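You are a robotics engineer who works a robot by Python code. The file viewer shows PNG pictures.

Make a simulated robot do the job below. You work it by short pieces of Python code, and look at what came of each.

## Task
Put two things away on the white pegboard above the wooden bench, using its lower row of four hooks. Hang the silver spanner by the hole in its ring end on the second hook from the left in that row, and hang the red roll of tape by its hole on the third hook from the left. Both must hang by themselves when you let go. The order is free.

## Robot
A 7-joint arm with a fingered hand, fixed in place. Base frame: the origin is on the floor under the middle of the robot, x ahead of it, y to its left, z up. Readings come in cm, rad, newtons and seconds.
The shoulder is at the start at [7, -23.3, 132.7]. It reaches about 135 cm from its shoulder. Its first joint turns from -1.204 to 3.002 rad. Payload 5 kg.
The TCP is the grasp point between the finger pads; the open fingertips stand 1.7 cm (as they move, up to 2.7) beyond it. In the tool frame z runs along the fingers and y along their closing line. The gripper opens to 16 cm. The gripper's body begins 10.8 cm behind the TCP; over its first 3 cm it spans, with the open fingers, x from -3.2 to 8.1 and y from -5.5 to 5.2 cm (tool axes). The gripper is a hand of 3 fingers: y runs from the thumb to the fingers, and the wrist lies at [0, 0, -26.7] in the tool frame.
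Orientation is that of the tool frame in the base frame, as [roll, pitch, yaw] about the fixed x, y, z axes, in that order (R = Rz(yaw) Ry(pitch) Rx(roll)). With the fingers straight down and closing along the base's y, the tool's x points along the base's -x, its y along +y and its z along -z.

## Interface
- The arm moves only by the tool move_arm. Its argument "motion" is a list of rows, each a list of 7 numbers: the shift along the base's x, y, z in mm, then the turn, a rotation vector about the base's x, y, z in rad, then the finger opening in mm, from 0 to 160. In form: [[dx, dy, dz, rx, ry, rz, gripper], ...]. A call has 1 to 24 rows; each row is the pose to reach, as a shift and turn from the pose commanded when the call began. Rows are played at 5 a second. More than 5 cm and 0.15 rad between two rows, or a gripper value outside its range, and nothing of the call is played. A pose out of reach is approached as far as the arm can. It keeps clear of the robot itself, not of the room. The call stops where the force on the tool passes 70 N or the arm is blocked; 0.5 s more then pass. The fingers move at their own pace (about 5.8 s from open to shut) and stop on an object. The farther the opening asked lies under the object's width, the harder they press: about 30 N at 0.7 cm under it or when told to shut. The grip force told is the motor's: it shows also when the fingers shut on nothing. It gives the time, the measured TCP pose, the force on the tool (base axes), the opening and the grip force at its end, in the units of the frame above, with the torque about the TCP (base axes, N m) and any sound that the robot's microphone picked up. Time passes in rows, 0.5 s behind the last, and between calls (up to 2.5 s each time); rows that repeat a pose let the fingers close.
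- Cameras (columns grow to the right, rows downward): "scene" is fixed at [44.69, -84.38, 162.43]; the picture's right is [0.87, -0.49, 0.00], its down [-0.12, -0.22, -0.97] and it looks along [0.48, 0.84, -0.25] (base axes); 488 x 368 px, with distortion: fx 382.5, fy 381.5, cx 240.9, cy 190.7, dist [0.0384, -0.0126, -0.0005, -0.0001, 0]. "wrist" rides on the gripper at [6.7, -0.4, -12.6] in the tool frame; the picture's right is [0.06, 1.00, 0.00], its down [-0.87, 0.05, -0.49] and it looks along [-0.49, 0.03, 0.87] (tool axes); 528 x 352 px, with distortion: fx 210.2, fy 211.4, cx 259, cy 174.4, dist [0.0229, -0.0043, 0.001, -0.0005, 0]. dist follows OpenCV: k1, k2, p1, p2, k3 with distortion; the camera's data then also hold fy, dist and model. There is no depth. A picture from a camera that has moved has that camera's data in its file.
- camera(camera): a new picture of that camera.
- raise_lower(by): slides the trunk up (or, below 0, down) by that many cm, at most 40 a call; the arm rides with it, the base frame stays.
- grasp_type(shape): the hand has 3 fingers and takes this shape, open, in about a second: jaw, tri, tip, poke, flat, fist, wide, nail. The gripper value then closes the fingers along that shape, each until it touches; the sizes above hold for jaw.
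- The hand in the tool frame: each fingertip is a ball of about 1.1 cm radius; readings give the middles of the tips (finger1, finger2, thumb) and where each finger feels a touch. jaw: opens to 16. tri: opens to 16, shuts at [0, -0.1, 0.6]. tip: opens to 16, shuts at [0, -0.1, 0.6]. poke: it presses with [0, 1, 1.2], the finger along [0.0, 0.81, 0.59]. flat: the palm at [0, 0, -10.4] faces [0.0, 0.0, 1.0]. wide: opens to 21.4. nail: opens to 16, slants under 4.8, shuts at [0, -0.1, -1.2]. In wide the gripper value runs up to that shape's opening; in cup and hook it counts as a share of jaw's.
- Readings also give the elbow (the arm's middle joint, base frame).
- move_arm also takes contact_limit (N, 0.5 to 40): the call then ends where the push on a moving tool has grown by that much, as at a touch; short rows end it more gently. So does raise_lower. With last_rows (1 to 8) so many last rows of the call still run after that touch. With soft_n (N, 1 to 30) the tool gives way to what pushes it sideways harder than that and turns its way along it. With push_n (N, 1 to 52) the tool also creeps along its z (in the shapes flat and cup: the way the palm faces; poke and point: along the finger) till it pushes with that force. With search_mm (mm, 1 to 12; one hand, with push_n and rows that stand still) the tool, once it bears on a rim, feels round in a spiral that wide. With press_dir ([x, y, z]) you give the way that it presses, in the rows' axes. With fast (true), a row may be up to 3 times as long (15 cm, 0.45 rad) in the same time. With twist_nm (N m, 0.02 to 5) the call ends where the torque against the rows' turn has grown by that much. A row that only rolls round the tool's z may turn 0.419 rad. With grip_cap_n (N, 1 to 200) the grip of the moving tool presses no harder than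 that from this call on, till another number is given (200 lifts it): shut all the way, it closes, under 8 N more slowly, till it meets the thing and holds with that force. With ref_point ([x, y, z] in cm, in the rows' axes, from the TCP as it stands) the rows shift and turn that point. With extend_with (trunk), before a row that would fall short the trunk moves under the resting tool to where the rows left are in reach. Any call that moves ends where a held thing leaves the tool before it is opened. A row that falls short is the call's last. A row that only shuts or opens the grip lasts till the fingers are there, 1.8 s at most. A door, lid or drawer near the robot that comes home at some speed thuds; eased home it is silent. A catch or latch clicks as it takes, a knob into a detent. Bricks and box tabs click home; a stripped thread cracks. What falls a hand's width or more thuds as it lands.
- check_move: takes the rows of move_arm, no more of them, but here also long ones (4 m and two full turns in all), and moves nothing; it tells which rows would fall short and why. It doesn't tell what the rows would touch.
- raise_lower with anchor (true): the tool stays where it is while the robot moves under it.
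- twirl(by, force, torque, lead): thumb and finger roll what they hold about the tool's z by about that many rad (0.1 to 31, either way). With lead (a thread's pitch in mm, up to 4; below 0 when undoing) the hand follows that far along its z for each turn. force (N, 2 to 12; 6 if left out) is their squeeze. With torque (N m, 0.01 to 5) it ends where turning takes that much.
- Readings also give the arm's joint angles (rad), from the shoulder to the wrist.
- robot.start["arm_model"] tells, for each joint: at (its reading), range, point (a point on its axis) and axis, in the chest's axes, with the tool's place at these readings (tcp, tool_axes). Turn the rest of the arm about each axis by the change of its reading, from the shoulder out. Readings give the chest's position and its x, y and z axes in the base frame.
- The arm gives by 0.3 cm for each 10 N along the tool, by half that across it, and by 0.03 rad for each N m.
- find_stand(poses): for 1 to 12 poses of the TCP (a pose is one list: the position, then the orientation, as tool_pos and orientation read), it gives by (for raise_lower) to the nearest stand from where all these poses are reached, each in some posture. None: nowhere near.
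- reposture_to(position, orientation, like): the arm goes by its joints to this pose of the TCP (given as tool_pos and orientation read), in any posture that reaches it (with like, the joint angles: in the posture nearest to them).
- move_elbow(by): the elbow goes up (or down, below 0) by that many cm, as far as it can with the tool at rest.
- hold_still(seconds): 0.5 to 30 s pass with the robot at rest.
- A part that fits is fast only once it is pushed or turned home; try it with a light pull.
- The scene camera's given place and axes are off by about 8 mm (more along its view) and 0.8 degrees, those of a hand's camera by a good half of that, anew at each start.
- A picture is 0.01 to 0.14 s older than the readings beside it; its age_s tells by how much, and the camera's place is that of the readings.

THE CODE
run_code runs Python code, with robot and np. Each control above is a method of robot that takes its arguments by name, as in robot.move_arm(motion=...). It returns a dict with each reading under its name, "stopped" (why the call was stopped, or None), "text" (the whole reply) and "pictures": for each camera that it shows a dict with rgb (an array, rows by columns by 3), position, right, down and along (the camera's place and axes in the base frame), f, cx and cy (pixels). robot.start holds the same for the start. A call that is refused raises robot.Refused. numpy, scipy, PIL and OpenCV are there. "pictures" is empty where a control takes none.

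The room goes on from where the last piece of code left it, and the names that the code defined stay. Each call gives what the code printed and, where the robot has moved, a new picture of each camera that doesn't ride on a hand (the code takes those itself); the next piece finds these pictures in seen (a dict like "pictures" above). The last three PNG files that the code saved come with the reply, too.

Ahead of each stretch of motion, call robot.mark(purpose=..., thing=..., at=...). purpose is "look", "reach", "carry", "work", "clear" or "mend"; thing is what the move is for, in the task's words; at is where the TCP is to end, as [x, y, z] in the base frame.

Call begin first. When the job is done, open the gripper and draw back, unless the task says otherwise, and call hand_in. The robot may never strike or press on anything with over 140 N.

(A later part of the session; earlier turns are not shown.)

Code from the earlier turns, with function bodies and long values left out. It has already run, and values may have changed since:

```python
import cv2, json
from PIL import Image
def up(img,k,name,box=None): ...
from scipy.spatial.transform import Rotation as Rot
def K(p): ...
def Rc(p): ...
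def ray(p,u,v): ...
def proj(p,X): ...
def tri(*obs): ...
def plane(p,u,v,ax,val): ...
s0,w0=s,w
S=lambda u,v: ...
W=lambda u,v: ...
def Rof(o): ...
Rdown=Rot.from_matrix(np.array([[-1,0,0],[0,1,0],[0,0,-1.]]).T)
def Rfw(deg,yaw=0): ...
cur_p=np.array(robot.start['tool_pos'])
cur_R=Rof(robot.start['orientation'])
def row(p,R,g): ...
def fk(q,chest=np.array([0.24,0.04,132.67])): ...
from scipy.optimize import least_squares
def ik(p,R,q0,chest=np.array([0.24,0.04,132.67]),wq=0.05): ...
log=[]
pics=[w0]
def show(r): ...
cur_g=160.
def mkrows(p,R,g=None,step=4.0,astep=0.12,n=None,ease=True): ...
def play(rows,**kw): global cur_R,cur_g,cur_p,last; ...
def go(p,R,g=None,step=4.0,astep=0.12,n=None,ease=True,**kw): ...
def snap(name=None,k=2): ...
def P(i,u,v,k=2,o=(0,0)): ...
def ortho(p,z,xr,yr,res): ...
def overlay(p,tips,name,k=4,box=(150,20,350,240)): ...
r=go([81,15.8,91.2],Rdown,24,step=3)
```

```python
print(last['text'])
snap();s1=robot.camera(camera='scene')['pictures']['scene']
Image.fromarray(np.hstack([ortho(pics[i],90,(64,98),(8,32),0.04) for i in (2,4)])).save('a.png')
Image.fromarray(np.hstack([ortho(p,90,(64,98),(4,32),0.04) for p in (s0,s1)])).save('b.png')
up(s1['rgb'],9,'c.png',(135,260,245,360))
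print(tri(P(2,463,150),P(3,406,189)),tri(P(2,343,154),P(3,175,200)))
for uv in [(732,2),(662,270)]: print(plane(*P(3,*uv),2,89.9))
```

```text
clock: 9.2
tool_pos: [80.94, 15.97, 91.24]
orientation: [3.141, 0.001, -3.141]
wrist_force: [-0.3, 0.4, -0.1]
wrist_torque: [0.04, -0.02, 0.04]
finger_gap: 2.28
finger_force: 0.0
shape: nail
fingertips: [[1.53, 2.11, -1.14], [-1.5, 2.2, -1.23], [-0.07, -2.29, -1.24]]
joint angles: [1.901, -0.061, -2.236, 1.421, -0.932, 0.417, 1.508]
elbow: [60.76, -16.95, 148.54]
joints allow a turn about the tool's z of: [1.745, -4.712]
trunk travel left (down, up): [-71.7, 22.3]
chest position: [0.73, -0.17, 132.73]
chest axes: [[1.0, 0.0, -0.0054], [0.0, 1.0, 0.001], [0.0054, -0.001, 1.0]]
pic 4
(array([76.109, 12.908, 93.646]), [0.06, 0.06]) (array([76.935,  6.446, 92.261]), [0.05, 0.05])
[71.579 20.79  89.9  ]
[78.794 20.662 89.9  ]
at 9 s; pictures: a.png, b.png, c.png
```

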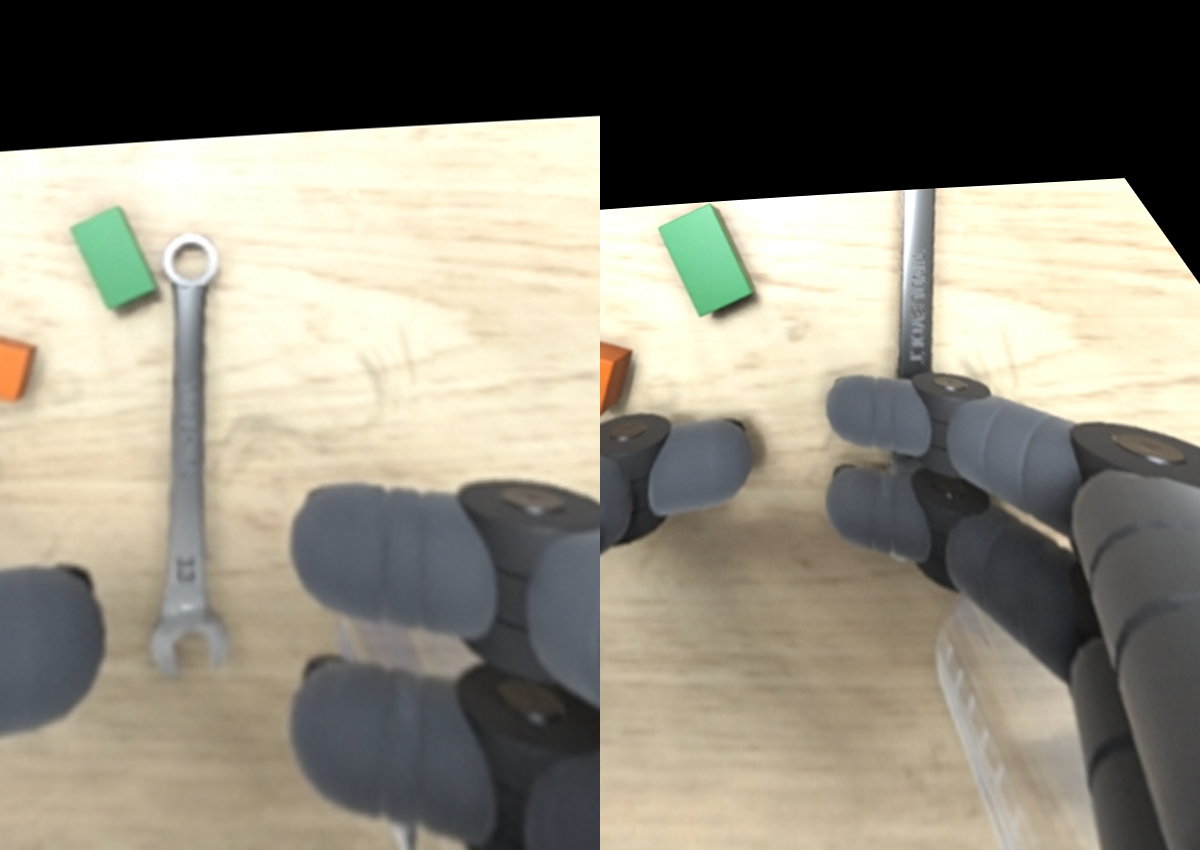

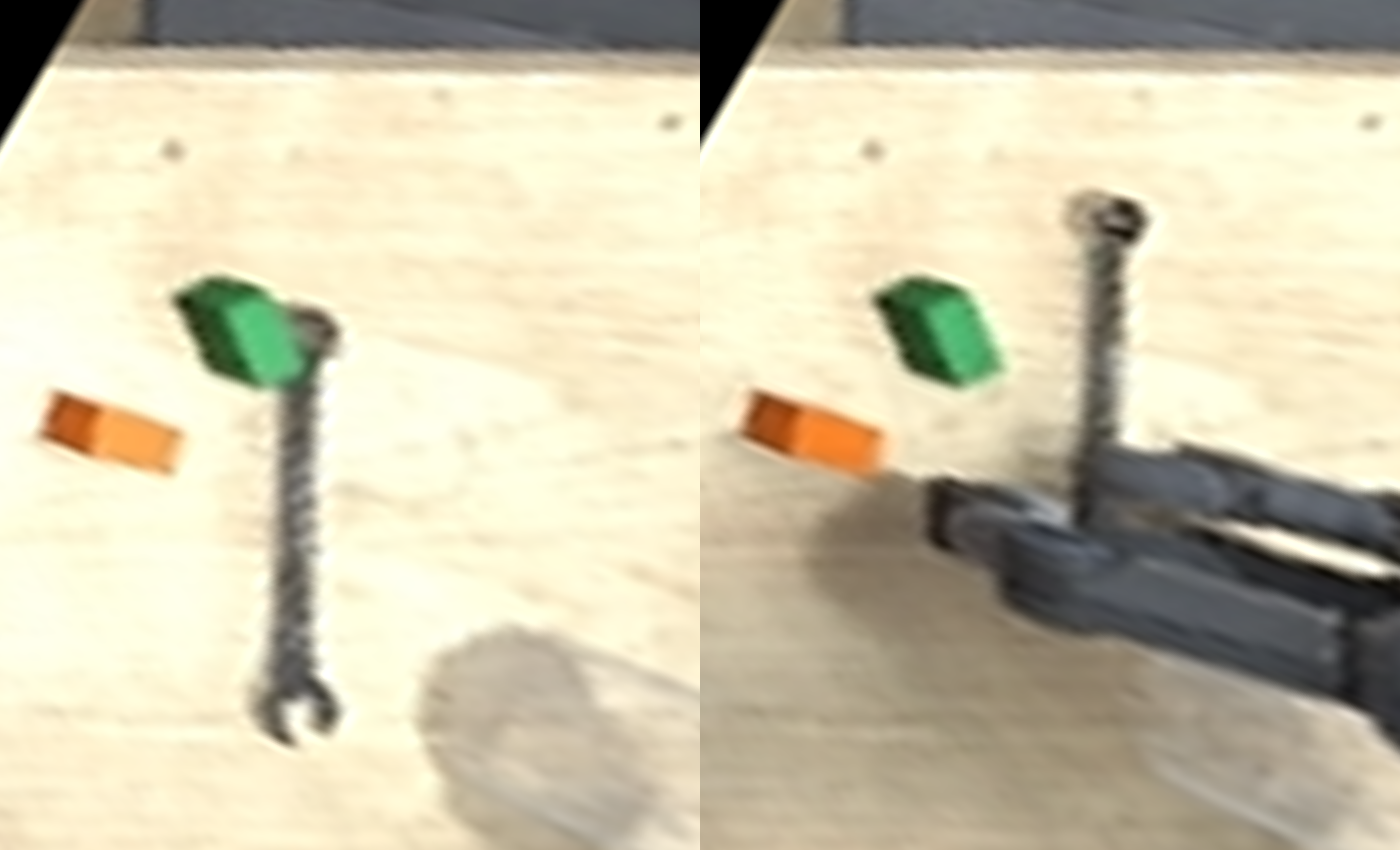

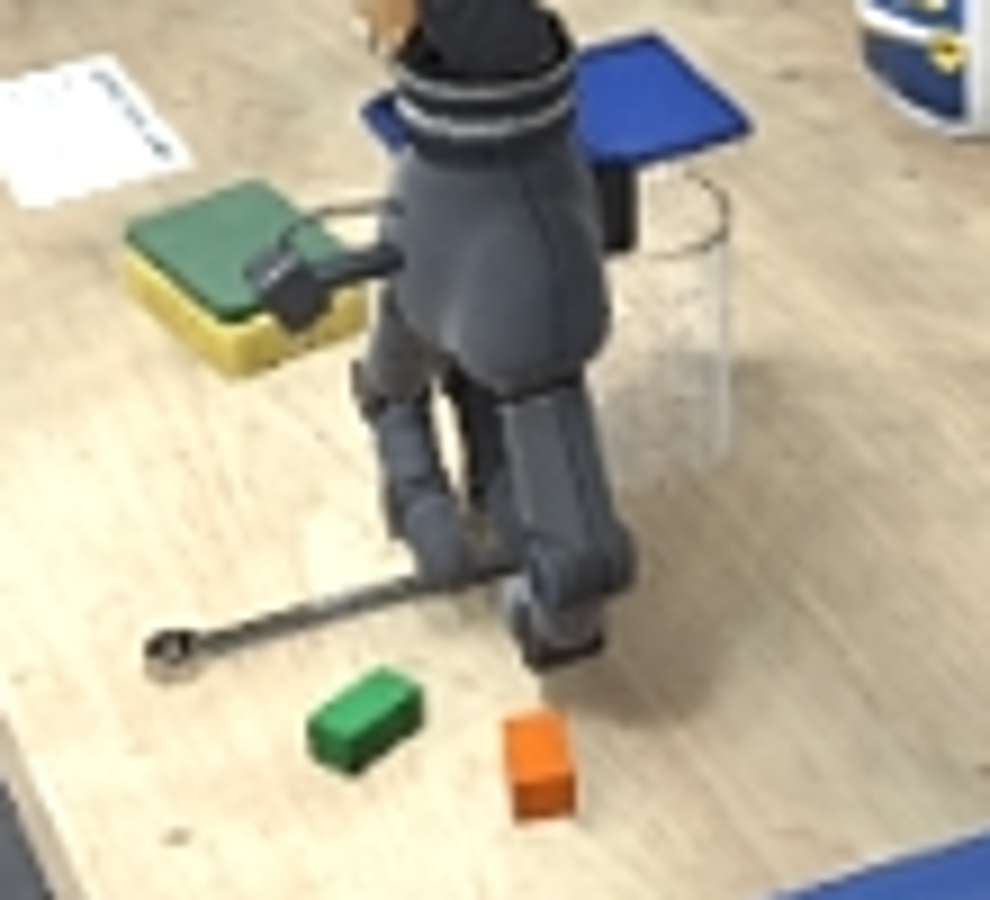

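```python
def gray(a): 
    g=cv2.cvtColor(a,cv2.COLOR_RGB2GRAY).astype(np.float32); g=a[...,2].astype(np.float32)
    return cv2.GaussianBlur(g,(0,0),1.5)-cv2.GaussianBlur(g,(0,0),10)
def matches(i,j,z,xr,yr,res,h=22,sr=18,thr=0.75):
    A=ortho(pics[i],z,xr,yr,res);B=ortho(pics[j],z,xr,yr,res);a=gray(A);b=gray(B)
    def wood(I):
        I=I.astype(int);return (I[...,0]>I[...,2]+8)&(I[...,0]>110)&(I[...,0]-I[...,2]<90)&(I[...,0]>=I[...,1]-3)
    ma=cv2.erode(wood(A).astype(np.uint8),np.ones((21,21)));mb=cv2.erode(wood(B).astype(np.uint8),np.ones((21,21)));out=[]
    for r_ in range(h+sr,a.shape[0]-h-sr,h):
        for c in range(h+sr,a.shape[1]-h-sr,h):
            if ma[r_-h:r_+h+1,c-h:c+h+1].mean()<.97 or mb[r_-h:r_+h+1,c-h:c+h+1].mean()<.97: continue
            m=cv2.matchTemplate(b[r_-h-sr:r_+h+sr+1,c-h-sr:c+h+sr+1],a[r_-h:r_+h+1,c-h:c+h+1],cv2.TM_CCOEFF_NORMED)
            y,x=np.unravel_index(m.argmax(),m.shape)
            if m.max()<thr or min(x,y)==0 or max(x,y)==2*sr: continue
            sp=lambda l,c_,r: 0.5*(l-r)/(l-2*c_+r)
            dy=y-sr+sp(*m[y-1:y+2,x]);dx=x-sr+sp(*m[y,x-1:x+2])
            X1=np.array([xr[0]+r_*res,yr[0]+c*res,z]);X2=X1+[dy*res,dx*res,0]
            out.append((i,proj(pics[i],X1)[0],j,proj(pics[j],X2)[0],X1,X2-X1,m.max()))
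    return out
M24=matches(2,4,90,(70,110),(0,36),0.05)
M12=matches(1,2,90,(68,120),(-5,45),0.1,h=20,sr=10,thr=.7)
M01=matches(0,1,90,(62,120),(-30,80),0.25,h=12,sr=8,thr=.7)
print(len(M24),len(M12),len(M01))
for m in M24[::3]: print(m[4],m[5],round(m[6],2),tri((pics[2],*m[1]),(pics[4],*m[3])))
```

```text
248 128 41
[73.1 25.1 90. ] [0.075 0.154 0.   ] 0.76 (array([73.165, 24.952, 90.425]), [0.04, 0.04])
[74.2 22.9 90. ] [0.154 0.683 0.   ] 0.77 (array([74.277, 22.301, 92.196]), [0.07, 0.07])
[74.2 26.2 90. ] [0.069 0.118 0.   ] 0.97 (array([74.236, 26.072, 90.319]), [0.03, 0.03])
[75.3  3.1 90. ] [ 0.136 -0.215  0.   ] 0.82 (array([75.337,  3.355, 90.537]), [0.06, 0.06])
[75.3 25.1 90. ] [0.096 0.115 0.   ] 0.98 (array([75.328, 24.963, 90.369]), [0.04, 0.04])
[75.3 28.4 90. ] [0.088 0.238 0.   ] 0.99 (array([75.314, 28.143, 90.529]), [0.03, 0.03])
[76.4 25.1 90. ] [0.106 0.1   0.   ] 0.99 (array([76.412, 24.965, 90.351]), [0.04, 0.04])
[76.4 28.4 90. ] [0.117 0.172 0.   ] 0.97 (array([76.411, 28.195, 90.411]), [0.04, 0.04])
[77.5 25.1 90. ] [0.159 0.121 0.   ] 0.98 (array([77.497, 24.917, 90.462]), [0.05, 0.05])
[77.5 28.4 90. ] [0.145 0.178 0.   ] 0.98 (array([77.494, 28.176, 90.442]), [0.05, 0.05])
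[78.6  2.  90. ] [ 0.194 -0.349  0.   ] 0.97 (array([78.508,  2.41 , 90.789]), [0.04, 0.04])
[78.6 26.2 90. ] [0.169 0.209 0.   ] 0.91 (array([78.538, 25.941, 90.616]), [0.04, 0.04])
[78.6 29.5 90. ] [0.166 0.241 0.   ] 0.98 (array([78.556, 29.21 , 90.533]), [0.04, 0.04])
[79.7  2.  90. ] [ 0.206 -0.334  0.   ] 0.97 (array([79.576,  2.394, 90.759]), [0.03, 0.03])
[92.9 13.  90. ] [ 0.405 -0.135  0.   ] 0.88 (array([92.463, 13.018, 90.624]), [0.04, 0.04])
[92.9 16.3 90. ] [ 0.42  -0.058  0.   ] 0.79 (array([92.471, 16.243, 90.623]), [0.04, 0.04])
[94. 13. 90.] [ 0.406 -0.133  0.   ] 0.9 (array([93.562, 13.014, 90.591]), [0.04, 0.04])
[94.  16.3 90. ] [0.451 0.017 0.   ] 0.92 (array([93.533, 16.278, 90.638]), [0.0, 0.0])
[95.1  9.7 90. ] [ 0.419 -0.166  0.   ] 0.93 (array([94.642,  9.802, 90.584]), [0.03, 0.03])
[95.1 13.  90. ] [ 0.415 -0.189  0.   ] 0.9 (array([94.642, 12.986, 90.582]), [0.07, 0.07])
[95.1 16.3 90. ] [ 0.454 -0.045  0.   ] 0.94 (array([94.633, 16.25 , 90.606]), [0.03, 0.03])
[96.2  7.5 90. ] [ 0.457 -0.155  0.   ] 0.94 (array([95.724,  7.677, 90.584]), [0.0, 0.0])
[96.2 10.8 90. ] [ 0.421 -0.138  0.   ] 0.9 (array([95.744, 10.873, 90.554]), [0.03, 0.03])
[96.2 14.1 90. ] [ 0.466 -0.069  0.   ] 0.88 (array([95.712, 14.11 , 90.598]), [0.02, 0.02])
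[96.2 17.4 90. ] [ 0.43  -0.006  0.   ] 0.84 (array([95.758, 17.339, 90.546]), [0.02, 0.02])
[97.3  6.4 90. ] [ 0.47  -0.182  0.   ] 0.93 (array([96.806,  6.595, 90.576]), [0.0, 0.0])
[97.3  9.7 90. ] [ 0.507 -0.17   0.   ] 0.94 (array([96.756,  9.814, 90.629]), [0.02, 0.02])
[97.3 13.  90. ] [ 0.471 -0.124  0.   ] 0.87 (array([96.797, 13.017, 90.584]), [0.04, 0.04])
[97.3 16.3 90. ] [ 0.462 -0.029  0.   ] 0.78 (array([96.822, 16.259, 90.56 ]), [0.02, 0.02])
[97.3 19.6 90. ] [0.435 0.013 0.   ] 0.94 (array([96.865, 19.489, 90.516]), [0.03, 0.03])
[98.4  7.5 90. ] [ 0.488 -0.199  0.   ] 0.91 (array([97.871,  7.655, 90.583]), [0.02, 0.02])
[98.4 10.8 90. ] [ 0.48  -0.176  0.   ] 0.87 (array([97.874, 10.86 , 90.577]), [0.04, 0.04])
[98.4 14.1 90. ] [ 0.471 -0.103  0.   ] 0.84 (array([97.902, 14.09 , 90.553]), [0.04, 0.04])
[98.4 17.4 90. ] [0.538 0.02  0.   ] 0.88 (array([97.845, 17.343, 90.621]), [0.01, 0.01])
[98.4 20.7 90. ] [0.43  0.024 0.   ] 0.91 (array([97.973, 20.572, 90.485]), [0.03, 0.03])
[99.5  6.4 90. ] [ 0.492 -0.19   0.   ] 0.95 (array([98.975,  6.581, 90.556]), [0.01, 0.01])
[99.5  9.7 90. ] [ 0.488 -0.172  0.   ] 0.98 (array([98.968,  9.791, 90.56 ]), [0.03, 0.03])
[99.5 13.  90. ] [ 0.46  -0.107  0.   ] 0.93 (array([99.009, 13.017, 90.52 ]), [0.03, 0.03])
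[99.5 16.3 90. ] [ 0.505 -0.089  0.   ] 0.93 (array([98.979, 16.231, 90.558]), [0.05, 0.05])
[99.5 19.6 90. ] [ 0.493 -0.016  0.   ] 0.93 (array([99.01 , 19.472, 90.531]), [0.05, 0.05])
[100.6   5.3  90. ] [ 0.498 -0.26   0.   ] 0.93 (array([100.04 ,   5.482,  90.559]), [0.03, 0.03])
[100.6   8.6  90. ] [ 0.494 -0.166  0.   ] 0.96 (array([100.067,   8.72 ,  90.54 ]), [0.02, 0.02])
[100.6  11.9  90. ] [ 0.474 -0.089  0.   ] 0.93 (array([100.097,  11.955,  90.512]), [0.01, 0.01])
[100.6  15.2  90. ] [ 0.495 -0.086  0.   ] 0.94 (array([100.082,  15.165,  90.529]), [0.04, 0.04])
[100.6  18.5  90. ] [ 0.49  -0.014  0.   ] 0.94 (array([100.101,  18.407,  90.514]), [0.04, 0.04])
[100.6  21.8  90. ] [ 0.458 -0.046  0.   ] 0.87 (array([100.174,  21.621,  90.453]), [0.07, 0.07])
[101.7   6.4  90. ] [ 0.528 -0.142  0.   ] 0.88 (array([101.156,   6.594,  90.536]), [0.01, 0.01])
[101.7   9.7  90. ] [ 0.491 -0.199  0.   ] 0.91 (array([101.155,   9.767,  90.525]), [0.05, 0.05])
[101.7  13.   90. ] [ 0.493 -0.055  0.   ] 0.88 (array([101.18 ,  13.04 ,  90.508]), [0.01, 0.01])
[101.7  16.3  90. ] [ 0.484 -0.065  0.   ] 0.88 (array([101.197,  16.245,  90.494]), [0.04, 0.04])
[101.7  19.6  90. ] [0.504 0.022 0.   ] 0.92 (array([101.186,  19.495,  90.508]), [0.03, 0.03])
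[101.7  22.9  90. ] [0.481 0.083 0.   ] 0.87 (array([101.215,  22.745,  90.481]), [0.02, 0.02])
[102.8   7.5  90. ] [ 0.523 -0.155  0.   ] 0.94 (array([102.244,   7.649,  90.521]), [0.01, 0.01])
[102.8  10.8  90. ] [ 0.47  -0.098  0.   ] 0.92 (array([102.298,  10.87 ,  90.47 ]), [0.01, 0.01])
[102.8  14.1  90. ] [ 0.491 -0.041  0.   ] 0.87 (array([102.282,  14.115,  90.487]), [0.01, 0.01])
[102.8  17.4  90. ] [ 0.505 -0.06   0.   ] 0.81 (array([102.281,  17.318,  90.492]), [0.05, 0.05])
[102.8  20.7  90. ] [0.504 0.024 0.   ] 0.86 (array([102.292,  20.573,  90.484]), [0.03, 0.03])
[103.9   5.3  90. ] [ 0.489 -0.176  0.   ] 0.91 (array([103.376,   5.474,  90.472]), [0.01, 0.01])
[103.9   8.6  90. ] [ 0.542 -0.158  0.   ] 0.98 (array([103.318,   8.718,  90.524]), [0.02, 0.02])
[103.9  11.9  90. ] [ 0.486 -0.093  0.   ] 0.9 (array([103.381,  11.944,  90.469]), [0.02, 0.02])
[103.9  15.2  90. ] [ 0.515 -0.086  0.   ] 0.88 (array([103.359,  15.164,  90.491]), [0.04, 0.04])
[103.9  18.5  90. ] [0.53  0.045 0.   ] 0.92 (array([103.346,  18.437,  90.503]), [0.01, 0.01])
[103.9  21.8  90. ] [0.537 0.079 0.   ] 0.83 (array([103.35 ,  21.664,  90.503]), [0.02, 0.02])
[105.    4.2  90. ] [0.523 0.053 0.   ] 0.86 (array([104.54 ,   4.486,  90.429]), [0.11, 0.11])
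[105.    7.5  90. ] [ 0.547 -0.158  0.   ] 0.98 (array([104.416,   7.642,  90.508]), [0.01, 0.01])
[105.   10.8  90. ] [ 0.544 -0.056  0.   ] 0.9 (array([104.43 ,  10.898,  90.499]), [0.01, 0.01])
[105.   14.1  90. ] [ 0.523 -0.002  0.   ] 0.89 (array([104.449,  14.134,  90.482]), [0.01, 0.01])
[105.   17.4  90. ] [0.543 0.054 0.   ] 0.92 (array([104.427,  17.372,  90.5  ]), [0.01, 0.01])
[105.   20.7  90. ] [0.53  0.052 0.   ] 0.84 (array([104.455,  20.587,  90.48 ]), [0.02, 0.02])
[105.  24.  90.] [0.516 0.022 0.   ] 0.89 (array([104.507,  23.803,  90.444]), [0.06, 0.06])
[106.1   6.4  90. ] [ 0.555 -0.179  0.   ] 0.97 (array([105.504,   6.558,  90.499]), [0.01, 0.01])
[106.1   9.7  90. ] [ 0.523 -0.055  0.   ] 0.93 (array([105.554,   9.817,  90.462]), [0.02, 0.02])
[106.1  13.   90. ] [ 0.536 -0.101  0.   ] 0.89 (array([105.529,  13.014,  90.48 ]), [0.03, 0.03])
[106.1  16.3  90. ] [ 0.561 -0.004  0.   ] 0.9 (array([105.512,  16.274,  90.496]), [0.01, 0.01])
[106.1  19.6  90. ] [ 0.563 -0.022  0.   ] 0.87 (array([105.529,  19.479,  90.487]), [0.05, 0.05])
[106.1  22.9  90. ] [0.532 0.086 0.   ] 0.9 (array([105.555,  22.753,  90.463]), [0.02, 0.02])
[107.2   4.2  90. ] [ 0.566 -0.06   0.   ] 0.82 (array([106.65 ,   4.451,  90.461]), [0.06, 0.06])
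[107.2   7.5  90. ] [ 0.571 -0.101  0.   ] 0.95 (array([106.605,   7.66 ,  90.487]), [0.01, 0.01])
[107.2  10.8  90. ] [ 0.501 -0.062  0.   ] 0.95 (array([106.669,  10.878,  90.432]), [0.0, 0.0])
[107.2  14.1  90. ] [ 0.563 -0.07   0.   ] 0.93 (array([106.605,  14.101,  90.485]), [0.02, 0.02])
[107.2  17.4  90. ] [0.524 0.011 0.   ] 0.92 (array([106.649,  17.357,  90.449]), [0.01, 0.01])
[107.2  20.7  90. ] [0.485 0.009 0.   ] 0.86 (array([106.705,  20.587,  90.408]), [0.03, 0.03])
[107.2  24.   90. ] [0.524 0.06  0.   ] 0.86 (array([106.678,  23.827,  90.433]), [0.04, 0.04])
at 9 s; pictures: none, as the robot has not moved
```

```python
robot.mark(purpose='mend',thing='silver spanner',at=[76.4,20.4,90.8])
rows=[row(p,Rdown,24) for p in ([81,15.8,92.5],[80.6,16.2,94],[79.2,17.6,94.8],[77.6,19.2,94.8],[76.6,20.2,94.2],[76.4,20.4,93.6])]
play(rows);p=snap('a.png');print(p['position'])
Image.fromarray(np.hstack([ortho(pics[2],90.9,(70.7,92.7),(11,21),0.025),ortho(p,90.9,(66,88),(15.5,25.5),0.025)])).save('b.png')
overlay(pics[-1],last['fingertips'],'c.png',box=(150,0,350,240))
```

```text
{'stopped': None, 'clock': 10.8, 'tool_pos': [76.21, 20.41, 93.68], 'orientation': [3.141, 0.001, -3.141], 'wrist_force': [-0.2, 0.6, -0.4], 'wrist_torque': [-0.01, -0.02, -0.02], 'finger_gap': 2.28, 'finger_force': 0.0, 'fingertips': [[1.53, 2.11, -1.14], [-1.5, 2.2, -1.23], [-0.07, -2.29, -1.24]], 'joint angles': [1.929, -0.096, -2.169, 1.485, -0.965, 0.4, 1.599], 'trunk travel left (down, up)': [-71.7, 22.3]}
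pic 5
[ 69.42  19.81 106.37]
at 11 s; pictures: scene, a.png, b.png, c.png
```

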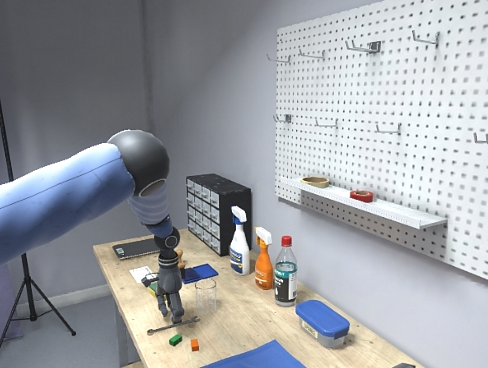

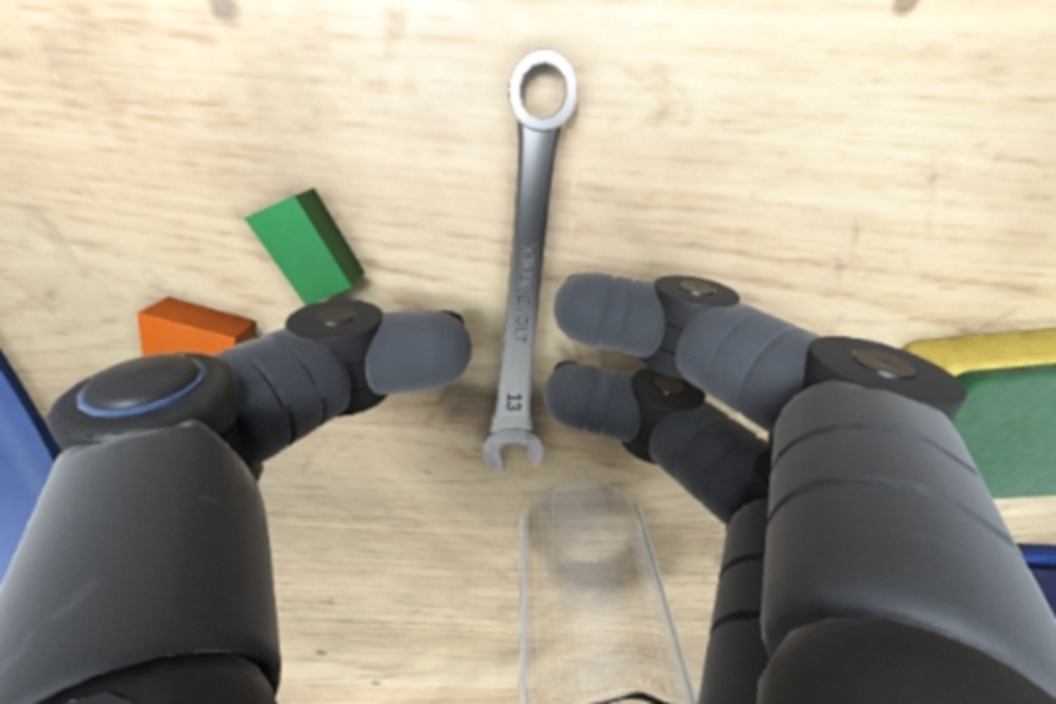

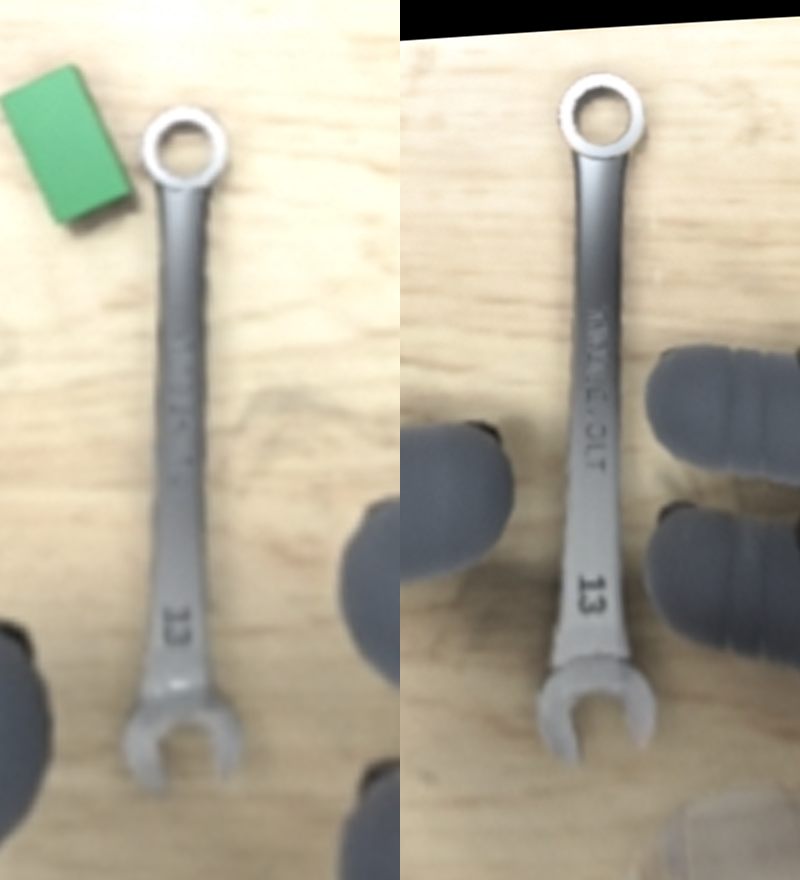

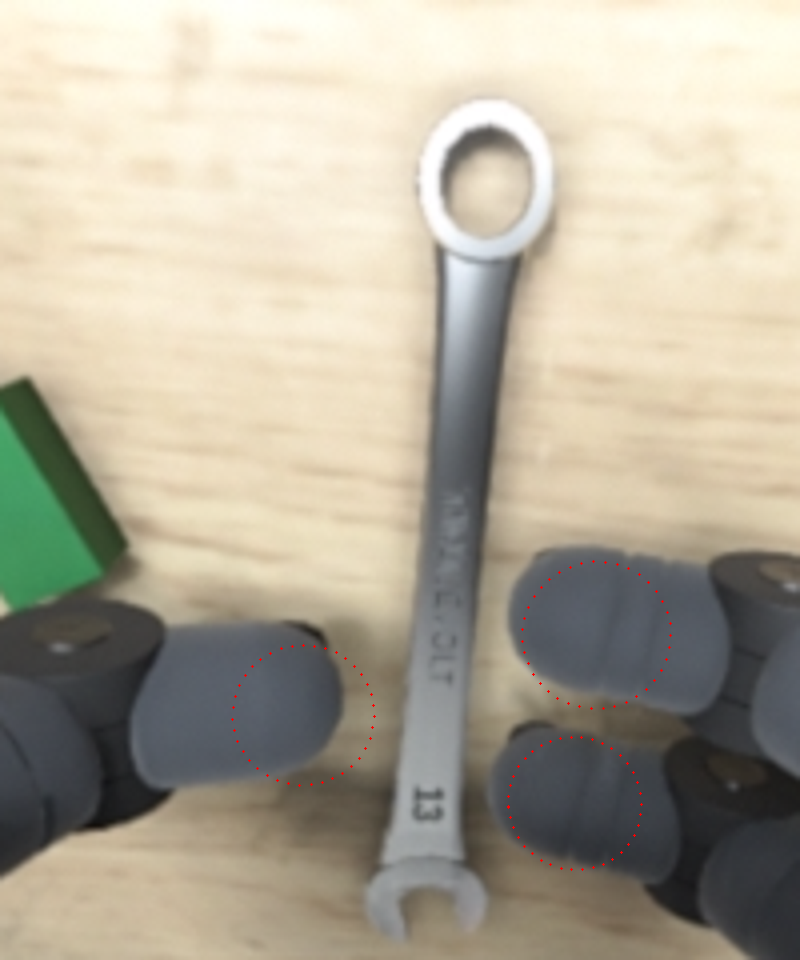

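```python
robot.mark(purpose='reach',thing='silver spanner',at=[76.0,20.85,90.5])
go([76.0,20.85,91.1],Rdown,24,step=1.2)
r=play([[0,0,0,0,0,0,24]]*5,push_n=3);p=snap('a.png');print(r['text'],p['position'])
```

```text
{'stopped': None, 'clock': 12.2, 'tool_pos': [75.87, 20.86, 91.13], 'orientation': [3.141, 0.001, -3.141], 'wrist_force': [-1.1, 0.3, -0.1], 'wrist_torque': [0.0, 0.0, 0.03], 'finger_gap': 2.28, 'finger_force': 0.1, 'fingertips': [[1.53, 2.11, -1.14], [-1.5, 2.2, -1.23], [-0.07, -2.29, -1.24]], 'joint angles': [1.904, -0.112, -2.189, 1.478, -0.944, 0.38, 1.609], 'trunk travel left (down, up)': [-71.7, 22.3]}
{'stopped': None, 'clock': 13.5, 'tool_pos': [75.91, 20.81, 90.64], 'orientation': [3.141, 0.001, -3.141], 'wrist_force': [-0.1, 0.1, -1.0], 'wrist_torque': [0.01, -0.01, 0.05], 'finger_gap': 2.28, 'finger_force': 0.1, 'fingertips': [[1.53, 2.11, -1.14], [-1.5, 2.2, -1.23], [-0.07, -2.29, -1.24]], 'joint angles': [1.897, -0.112, -2.19, 1.475, -0.942, 0.377, 1.607], 'trunk travel left (down, up)': [-71.7, 22.3]}
pic 6
clock: 13.5
tool_pos: [75.91, 20.81, 90.64]
orientation: [3.141, 0.001, -3.141]
wrist_force: [-0.1, 0.1, -1.0]
mean force: [0.32, -0.08, 0.28]
wrist_torque: [0.01, -0.01, 0.05]
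finger_gap: 2.28
finger_force: 0.1
shape: nail
fingertips: [[1.53, 2.11, -1.14], [-1.5, 2.2, -1.23], [-0.07, -2.29, -1.24]]
joint angles: [1.897, -0.112, -2.19, 1.475, -0.942, 0.377, 1.607]
elbow: [60.43, -13.97, 148.42]
joints allow a turn about the tool's z of: [1.571, -4.887]
trunk travel left (down, up): [-71.7, 22.3]
chest position: [0.74, -0.1, 132.58]
chest axes: [[1.0, 0.0, -0.0051], [0.0, 1.0, 0.0007], [0.0051, -0.0007, 1.0]] [ 69.29  20.27 103.33]
at 14 s; pictures: scene, a.png
```

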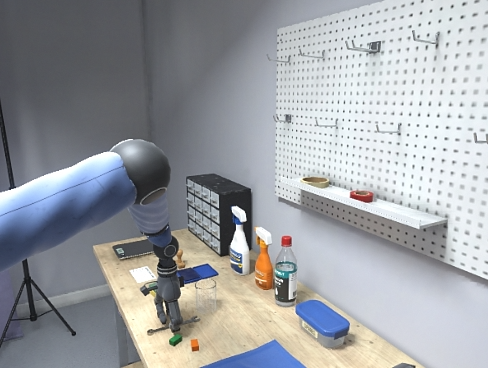

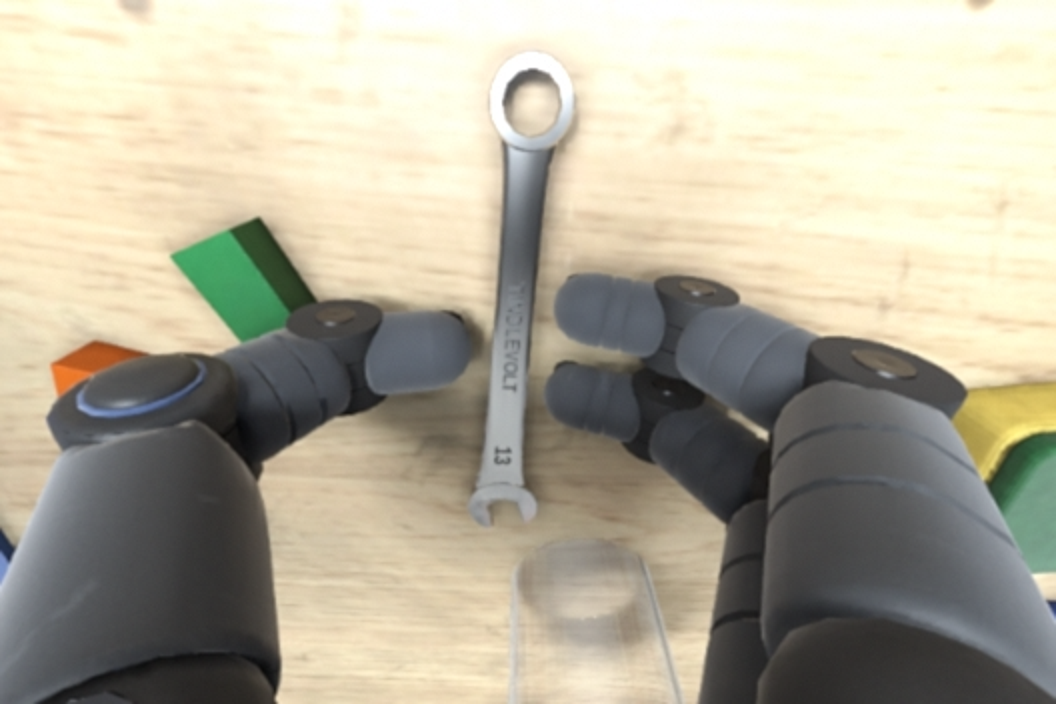

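```python
r=play([[0,0,0,0,0,0,24]]*6,push_n=3);print(r['mean force'])
if r['mean force'][2]>1.2 or r['wrist_force'][2]>2.3:
    r=play([[0,0,0,0,0,0,0]]*6,push_n=3,grip_cap_n=5)
p=snap('a.png');print(r['text'],p['position'])
```

```text
{'stopped': None, 'clock': 15.0, 'tool_pos': [75.84, 20.77, 90.03], 'orientation': [3.141, 0.001, -3.141], 'wrist_force': [0.3, 0.5, -0.9], 'wrist_torque': [0.04, 0.03, -0.01], 'finger_gap': 2.28, 'finger_force': 0.0, 'fingertips': [[1.53, 2.11, -1.14], [-1.5, 2.2, -1.23], [-0.07, -2.29, -1.24]], 'joint angles': [1.888, -0.113, -2.192, 1.471, -0.941, 0.37, 1.606], 'trunk travel left (down, up)': [-71.7, 22.3]}
[0.03, 0.0, 0.08]
pic 7
clock: 15.0
tool_pos: [75.84, 20.77, 90.03]
orientation: [3.141, 0.001, -3.141]
wrist_force: [0.3, 0.5, -0.9]
mean force: [0.03, 0.0, 0.08]
wrist_torque: [0.04, 0.03, -0.01]
finger_gap: 2.28
finger_force: 0.0
shape: nail
fingertips: [[1.53, 2.11, -1.14], [-1.5, 2.2, -1.23], [-0.07, -2.29, -1.24]]
joint angles: [1.888, -0.113, -2.192, 1.471, -0.941, 0.37, 1.606]
elbow: [59.77, -13.62, 147.77]
joints allow a turn about the tool's z of: [1.571, -4.887]
trunk travel left (down, up): [-71.7, 22.3]
chest position: [0.75, -0.11, 132.58]
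chest axes: [[1.0, 0.0, -0.0052], [0.0, 1.0, 0.0007], [0.0052, -0.0007, 1.0]] [ 69.27  20.38 102.64]
at 15 s; pictures: scene, a.png
```

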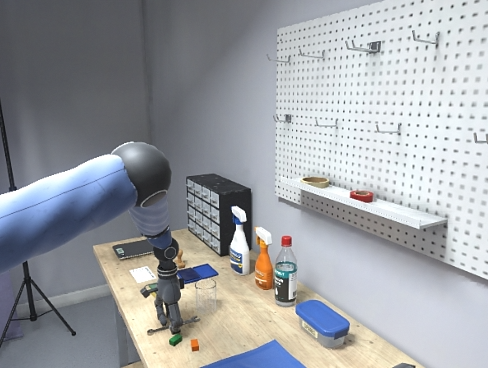

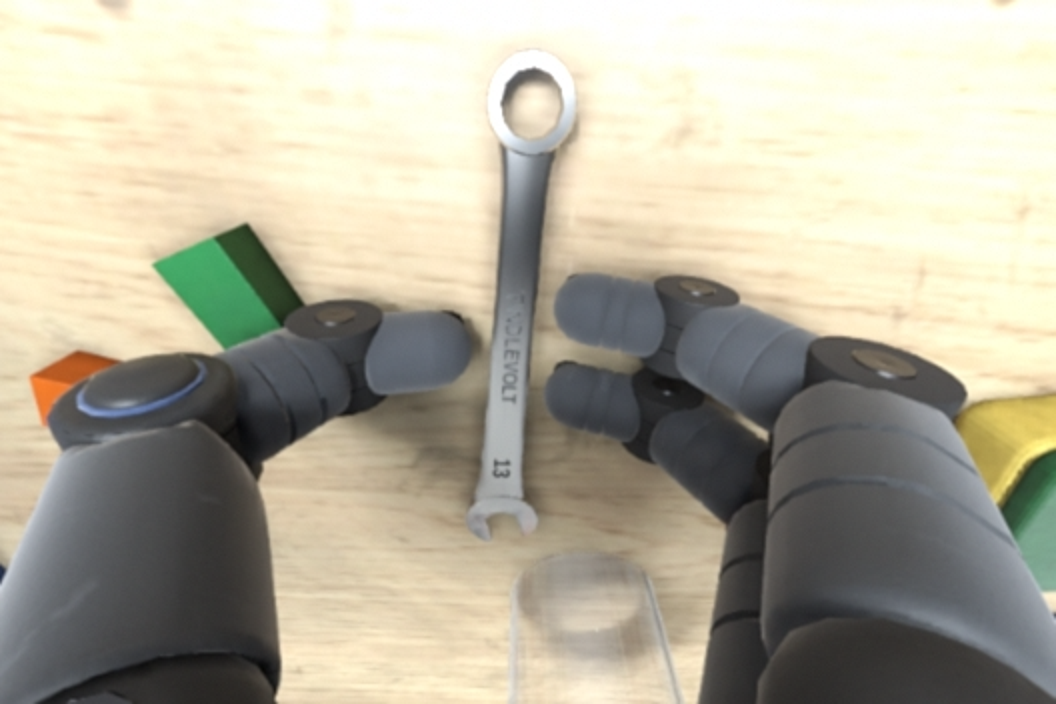

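```python
M27=matches(2,7,90,(68,105),(0,40),0.05);M57=matches(5,7,90,(66,105),(0,40),0.05);M15=matches(1,5,90,(64,110),(-5,45),0.1,h=20,sr=10,thr=.7)
MM=[m for L in (M24,M12,M01,M27,M57,M15) for m in L if m[6]>0.85]
print(len(MM))
def und(p,uv):
    n=cv2.undistortPoints(np.array(uv,float).reshape(-1,1,2),K(p),np.array(p['dist']))[:,0];return np.c_[n,np.ones(len(n))]
ids=sorted({m[0] for m in MM}|{m[2] for m in MM})
I=np.array([ids.index(m[0]) for m in MM]);J=np.array([ids.index(m[2]) for m in MM])
NI=und(w0,[m[1] for m in MM]);NJ=und(w0,[m[3] for m in MM])
def f(x):
    dR=Rot.from_rotvec(x[1:4]).as_matrix();d=x[4:].reshape(-1,6)
    C=np.array([pics[i]['position'] for i in ids])+d[:,:3]
    Rs=np.array([Rot.from_rotvec(d[k,3:]).as_matrix()@Rc(pics[i])@dR for k,i in enumerate(ids)])
    D=np.einsum('nij,nj->ni',Rs[J],NJ);X=C[J]+D*((x[0]-C[J][:,2])/D[:,2])[:,None]
    Y=np.einsum('nji,nj->ni',Rs[I],X-C[I]);e=(Y[:,:2]/Y[:,2:]-NI[:,:2])*210/0.3
    e=e/np.sqrt(np.sqrt(1+e**2))
    return np.r_[e.ravel(),x[1:4]/0.005,d[:,:3].ravel()/0.08,d[:,3:].ravel()/0.001]
o=least_squares(f,np.r_[90,np.zeros(3+6*len(ids))]);print(o.x[:4]*[1,57.3,57.3,57.3],ids,o.x[4:].reshape(-1,6),np.std(o.fun))
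for p in pics: print(p['tR'].inv().apply(p['position']-p['tp']))
```

```text
659
[90.474 -0.397 -0.046 -0.05 ] [0, 1, 2, 4, 5, 7] [[-0.026  0.009  0.025  0.     0.    -0.   ]
 [ 0.043 -0.029 -0.08  -0.    -0.     0.001]
 [-0.026 -0.046  0.02  -0.    -0.     0.   ]
 [-0.019  0.023 -0.052  0.     0.    -0.001]
 [ 0.126  0.101  0.004  0.    -0.     0.   ]
 [-0.098 -0.058  0.082  0.    -0.    -0.   ]] 0.5499887335862044
[  6.55   -0.601 -12.844]
[  6.698  -0.428 -12.747]
[  6.543  -0.409 -12.674]
[  6.628  -0.578 -12.777]
[  6.628  -0.578 -12.777]
[  6.778  -0.588 -12.697]
[  6.608  -0.529 -12.697]
[  6.558  -0.379 -12.617]
at 15 s; pictures: none, as the robot has not moved
```

```python
r=play([[0,0,0,0,0,0,24]]*7,push_n=3);print(r['mean force'])
if r['mean force'][2]>1.0 or r['wrist_force'][2]>2.3:
    r=play([[0,0,0,0,0,0,0]]*6,push_n=3,grip_cap_n=5)
p=snap('a.png');print(r['text'],p['position'])
```

```text
{'stopped': None, 'clock': 16.6, 'tool_pos': [75.88, 20.82, 89.82], 'orientation': [3.139, 0.001, -3.141], 'wrist_force': [0.2, -1.2, 3.4], 'wrist_torque': [0.01, 0.01, 0.03], 'finger_gap': 2.39, 'finger_force': 0.0, 'fingertips': [[1.53, 2.11, -1.14], [-1.5, 2.2, -1.23], [0.04, -2.35, -1.26]], 'touch': [[1.49, 1.88, -0.14], [-1.5, 1.85, -0.24], [-0.02, -2.38, -0.23]], 'joint angles': [1.885, -0.113, -2.194, 1.47, -0.939, 0.367, 1.606], 'trunk travel left (down, up)': [-71.7, 22.3]}
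[0.24, -0.02, 1.58]
{'stopped': None, 'clock': 19.0, 'tool_pos': [75.73, 20.88, 89.78], 'orientation': [3.141, 0.001, -3.141], 'wrist_force': [1.0, 0.2, 3.5], 'wrist_torque': [-0.03, 0.01, 0.0], 'finger_gap': 0.9, 'finger_force': 5.2, 'fingertips': [[1.46, 1.39, -1.16], [-1.47, 1.39, -1.2], [-0.02, -1.64, -1.4]], 'touch': [[1.49, 0.64, -0.81], [-1.53, 0.64, -0.69], [-0.02, -0.7, -0.66]], 'joint angles': [1.885, -0.113, -2.194, 1.471, -0.941, 0.367, 1.606], 'trunk travel left (down, up)': [-71.7, 22.3]}
pic 8
clock: 19.0
tool_pos: [75.73, 20.88, 89.78]
orientation: [3.141, 0.001, -3.141]
wrist_force: [1.0, 0.2, 3.5]
mean force: [-0.11, 0.67, 2.19]
wrist_torque: [-0.03, 0.01, 0.0]
finger_gap: 0.9
finger_force: 5.2
shape: nail
fingertips: [[1.46, 1.39, -1.16], [-1.47, 1.39, -1.2], [-0.02, -1.64, -1.4]]
touch: [[1.49, 0.64, -0.81], [-1.53, 0.64, -0.69], [-0.02, -0.7, -0.66]]
joint angles: [1.885, -0.113, -2.194, 1.471, -0.941, 0.367, 1.606]
elbow: [60.63, -13.81, 147.55]
joints allow a turn about the tool's z of: [1.571, -4.887]
trunk travel left (down, up): [-71.7, 22.3]
chest position: [0.71, -0.11, 132.58]
chest axes: [[1.0, 0.0, -0.0049], [0.0, 1.0, 0.0007], [0.0049, -0.0007, 1.0]] [ 69.1   20.4  102.46]
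at 19 s; pictures: scene, a.png
```

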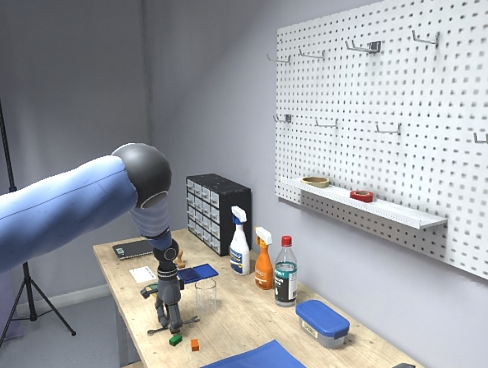

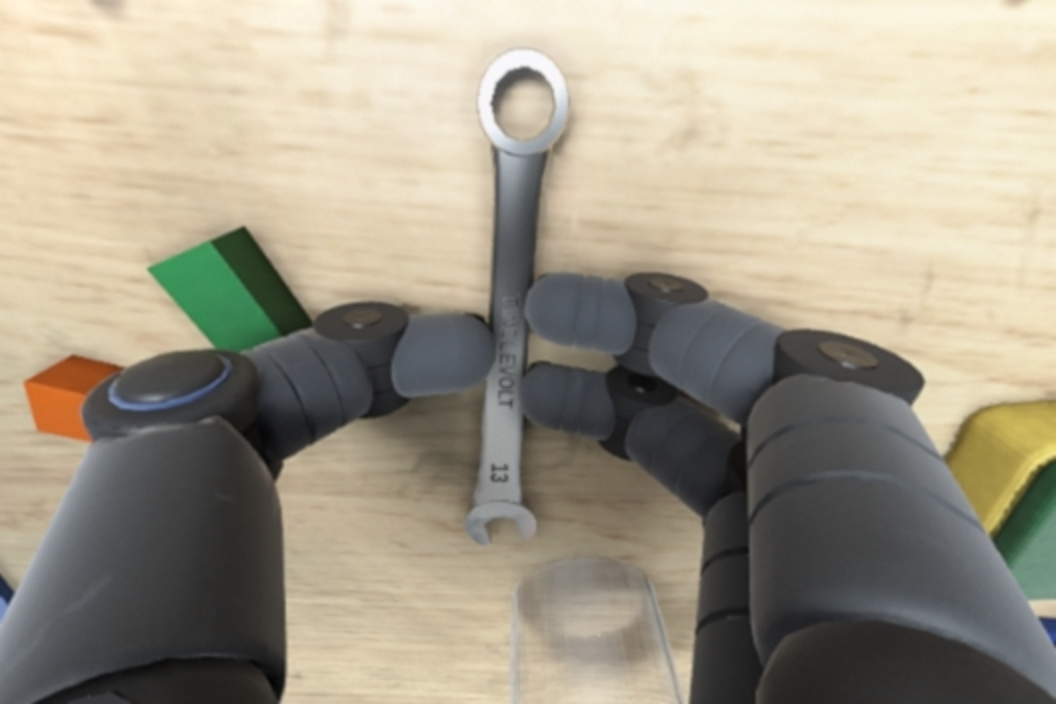

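```python
robot.mark(purpose='carry',thing='silver spanner',at=[75.8,20.85,97])
r=play([[0,0,z,0,0,0,0] for z in (6,14,22,30,40,54,72)]);p=snap('a.png')
```

```text
{'stopped': None, 'clock': 20.9, 'tool_pos': [75.8, 20.61, 96.86], 'orientation': [3.139, 0.001, -3.141], 'wrist_force': [0.3, 0.4, -0.7], 'wrist_torque': [0.02, 0.05, 0.01], 'finger_gap': 0.61, 'finger_force': 4.9, 'fingertips': [[1.51, 1.33, -1.14], [-1.5, 1.33, -1.2], [-0.02, -1.64, -1.4]], 'touch': [[1.4, 0.57, -0.3], [-1.59, 0.5, -0.2], [-0.38, -0.77, -0.39]], 'joint angles': [1.967, -0.087, -2.145, 1.503, -0.984, 0.428, 1.604], 'trunk travel left (down, up)': [-71.7, 22.3]}
pic 9
at 21 s; pictures: scene, a.png
```

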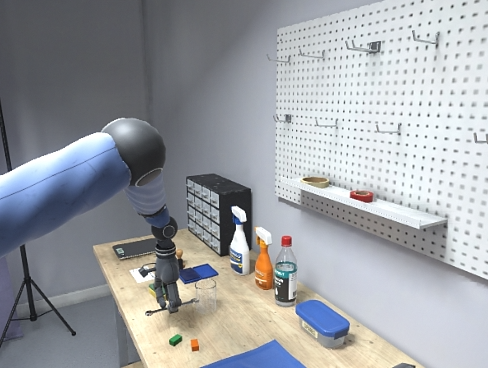

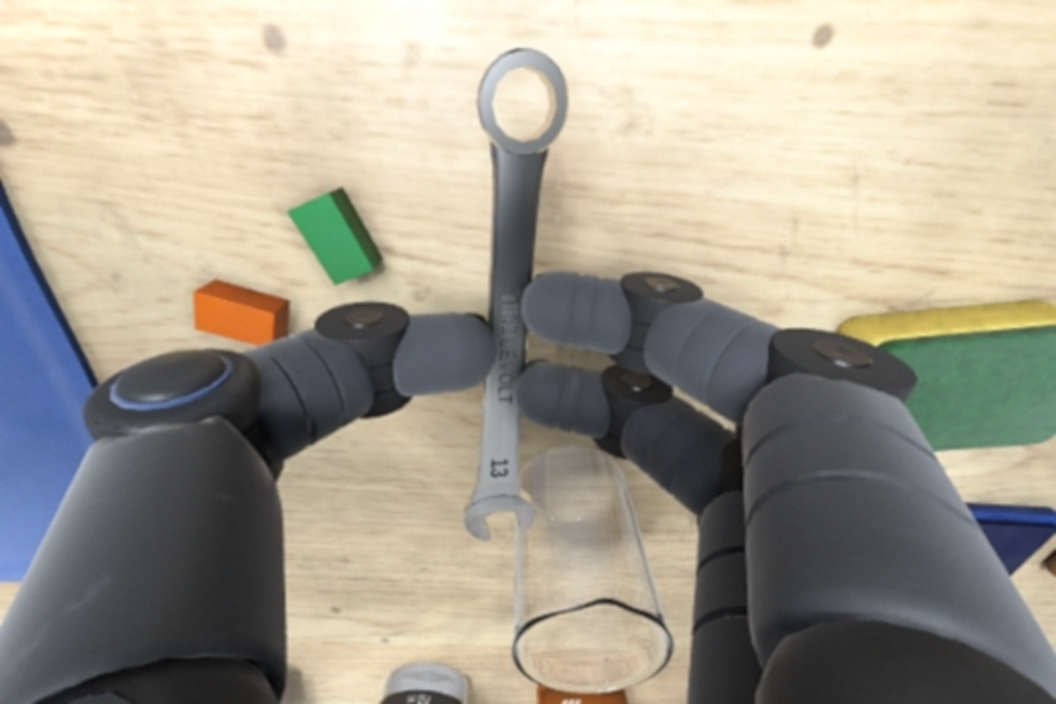

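```python
B=lambda u,v:(s0,265+(u+.5)/6-.5,95+(v+.5)/6-.5)
for y,L in ((7.05,[(307,140),(318,184),(428,186),(433,145)]),(-16.36,[(671,177),(682,222),(803,222)])):
    print([plane(*B(*uv),1,y) for uv in L])
for b,t in (((868,185),(803,164)),((968,172),(900,150)),((1125,150),(1047,122)),((1310,128),(1239,93))):
    X=plane(*S(*b),0,130.5);print(X,plane(*S(*t),1,X[1]))
robot.mark(purpose='carry',thing='silver spanner',at=[107,14,160])
r=robot.raise_lower(by=20);show(r);last=r
cur_p=cur_p+[0,0,20];snap('a.png')
def carry(pe,pitch,n=24):
    v=np.ones(n);v[0]=v[-1]=.45;v[1]=v[-2]=.85;t=np.cumsum(v)/v.sum();rows=[]
    for k in t:
        R=Rot.from_euler('y',-(90-pitch)*k,degrees=True)*Rot.from_euler('z',np.pi*k)*Rdown
        c=np.array([cur_p[0]+6,cur_p[1],pe[2]-4]);p=(1-k)**2*cur_p+2*k*(1-k)*c+k*k*np.array(pe)
        rows.append(row(p,R,0))
    return rows
rows=carry([107,14,160],45);print(np.array(rows)[[0,1,11,-3,-2,-1]])
print(robot.check_move(motion=rows)['text'])
```

```text
[array([122.332,   7.05 , 155.024]), array([123.196,   7.05 , 152.796]), array([130.627,   7.05 , 152.378]), array([130.79 ,   7.05 , 154.486])]
[array([122.017, -16.36 , 154.741]), array([122.918, -16.36 , 152.834]), array([130.427, -16.36 , 152.448])]
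[130.5    32.668 173.203] [121.248  32.668 175.149]
[130.5    15.016 173.312] [121.415  15.016 175.067]
[130.5    -5.961 173.547] [120.834  -5.961 175.365]
[130.5   -23.891 173.432] [121.972 -23.891 175.376]
{'stopped': None, 'clock': 23.8, 'tool_pos': [75.82, 20.58, 116.72], 'orientation': [3.141, -0.001, -3.141], 'wrist_force': [0.4, 0.3, -0.5], 'wrist_torque': [0.0, 0.04, 0.02], 'finger_gap': 0.61, 'finger_force': 5.0, 'fingertips': [[1.51, 1.33, -1.14], [-1.5, 1.33, -1.2], [-0.02, -1.64, -1.4]], 'touch': [[1.39, 0.5, -0.31], [-1.59, 0.52, -0.23], [-0.39, -0.78, -0.45]], 'joint angles': [1.969, -0.091, -2.15, 1.504, -0.979, 0.429, 1.609], 'trunk travel left (down, up)': [-91.7, 2.3]}
pic 10
[[  2.466  -0.027  15.4    -0.001  -0.015   0.062   0.   ]
 [  7.54   -0.228  43.732  -0.005  -0.044   0.18    0.   ]
 [108.175 -17.2   302.65   -0.309  -0.308   1.548   0.   ]
 [284.266 -61.113 424.439  -1.076  -0.098   2.769   0.   ]
 [302.713 -66.087 428.468  -1.159  -0.037   2.857   0.   ]
 [312.7   -68.8   430.2    -1.204  -0.001   2.902   0.   ]]
every row is in reach
fingertips at the last pose, as now bent (base frame): [[107.2, 12.5, 161.8], [105.1, 12.5, 159.7], [106.0, 15.4, 160.9]]
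at 24 s; pictures: scene, a.png
```

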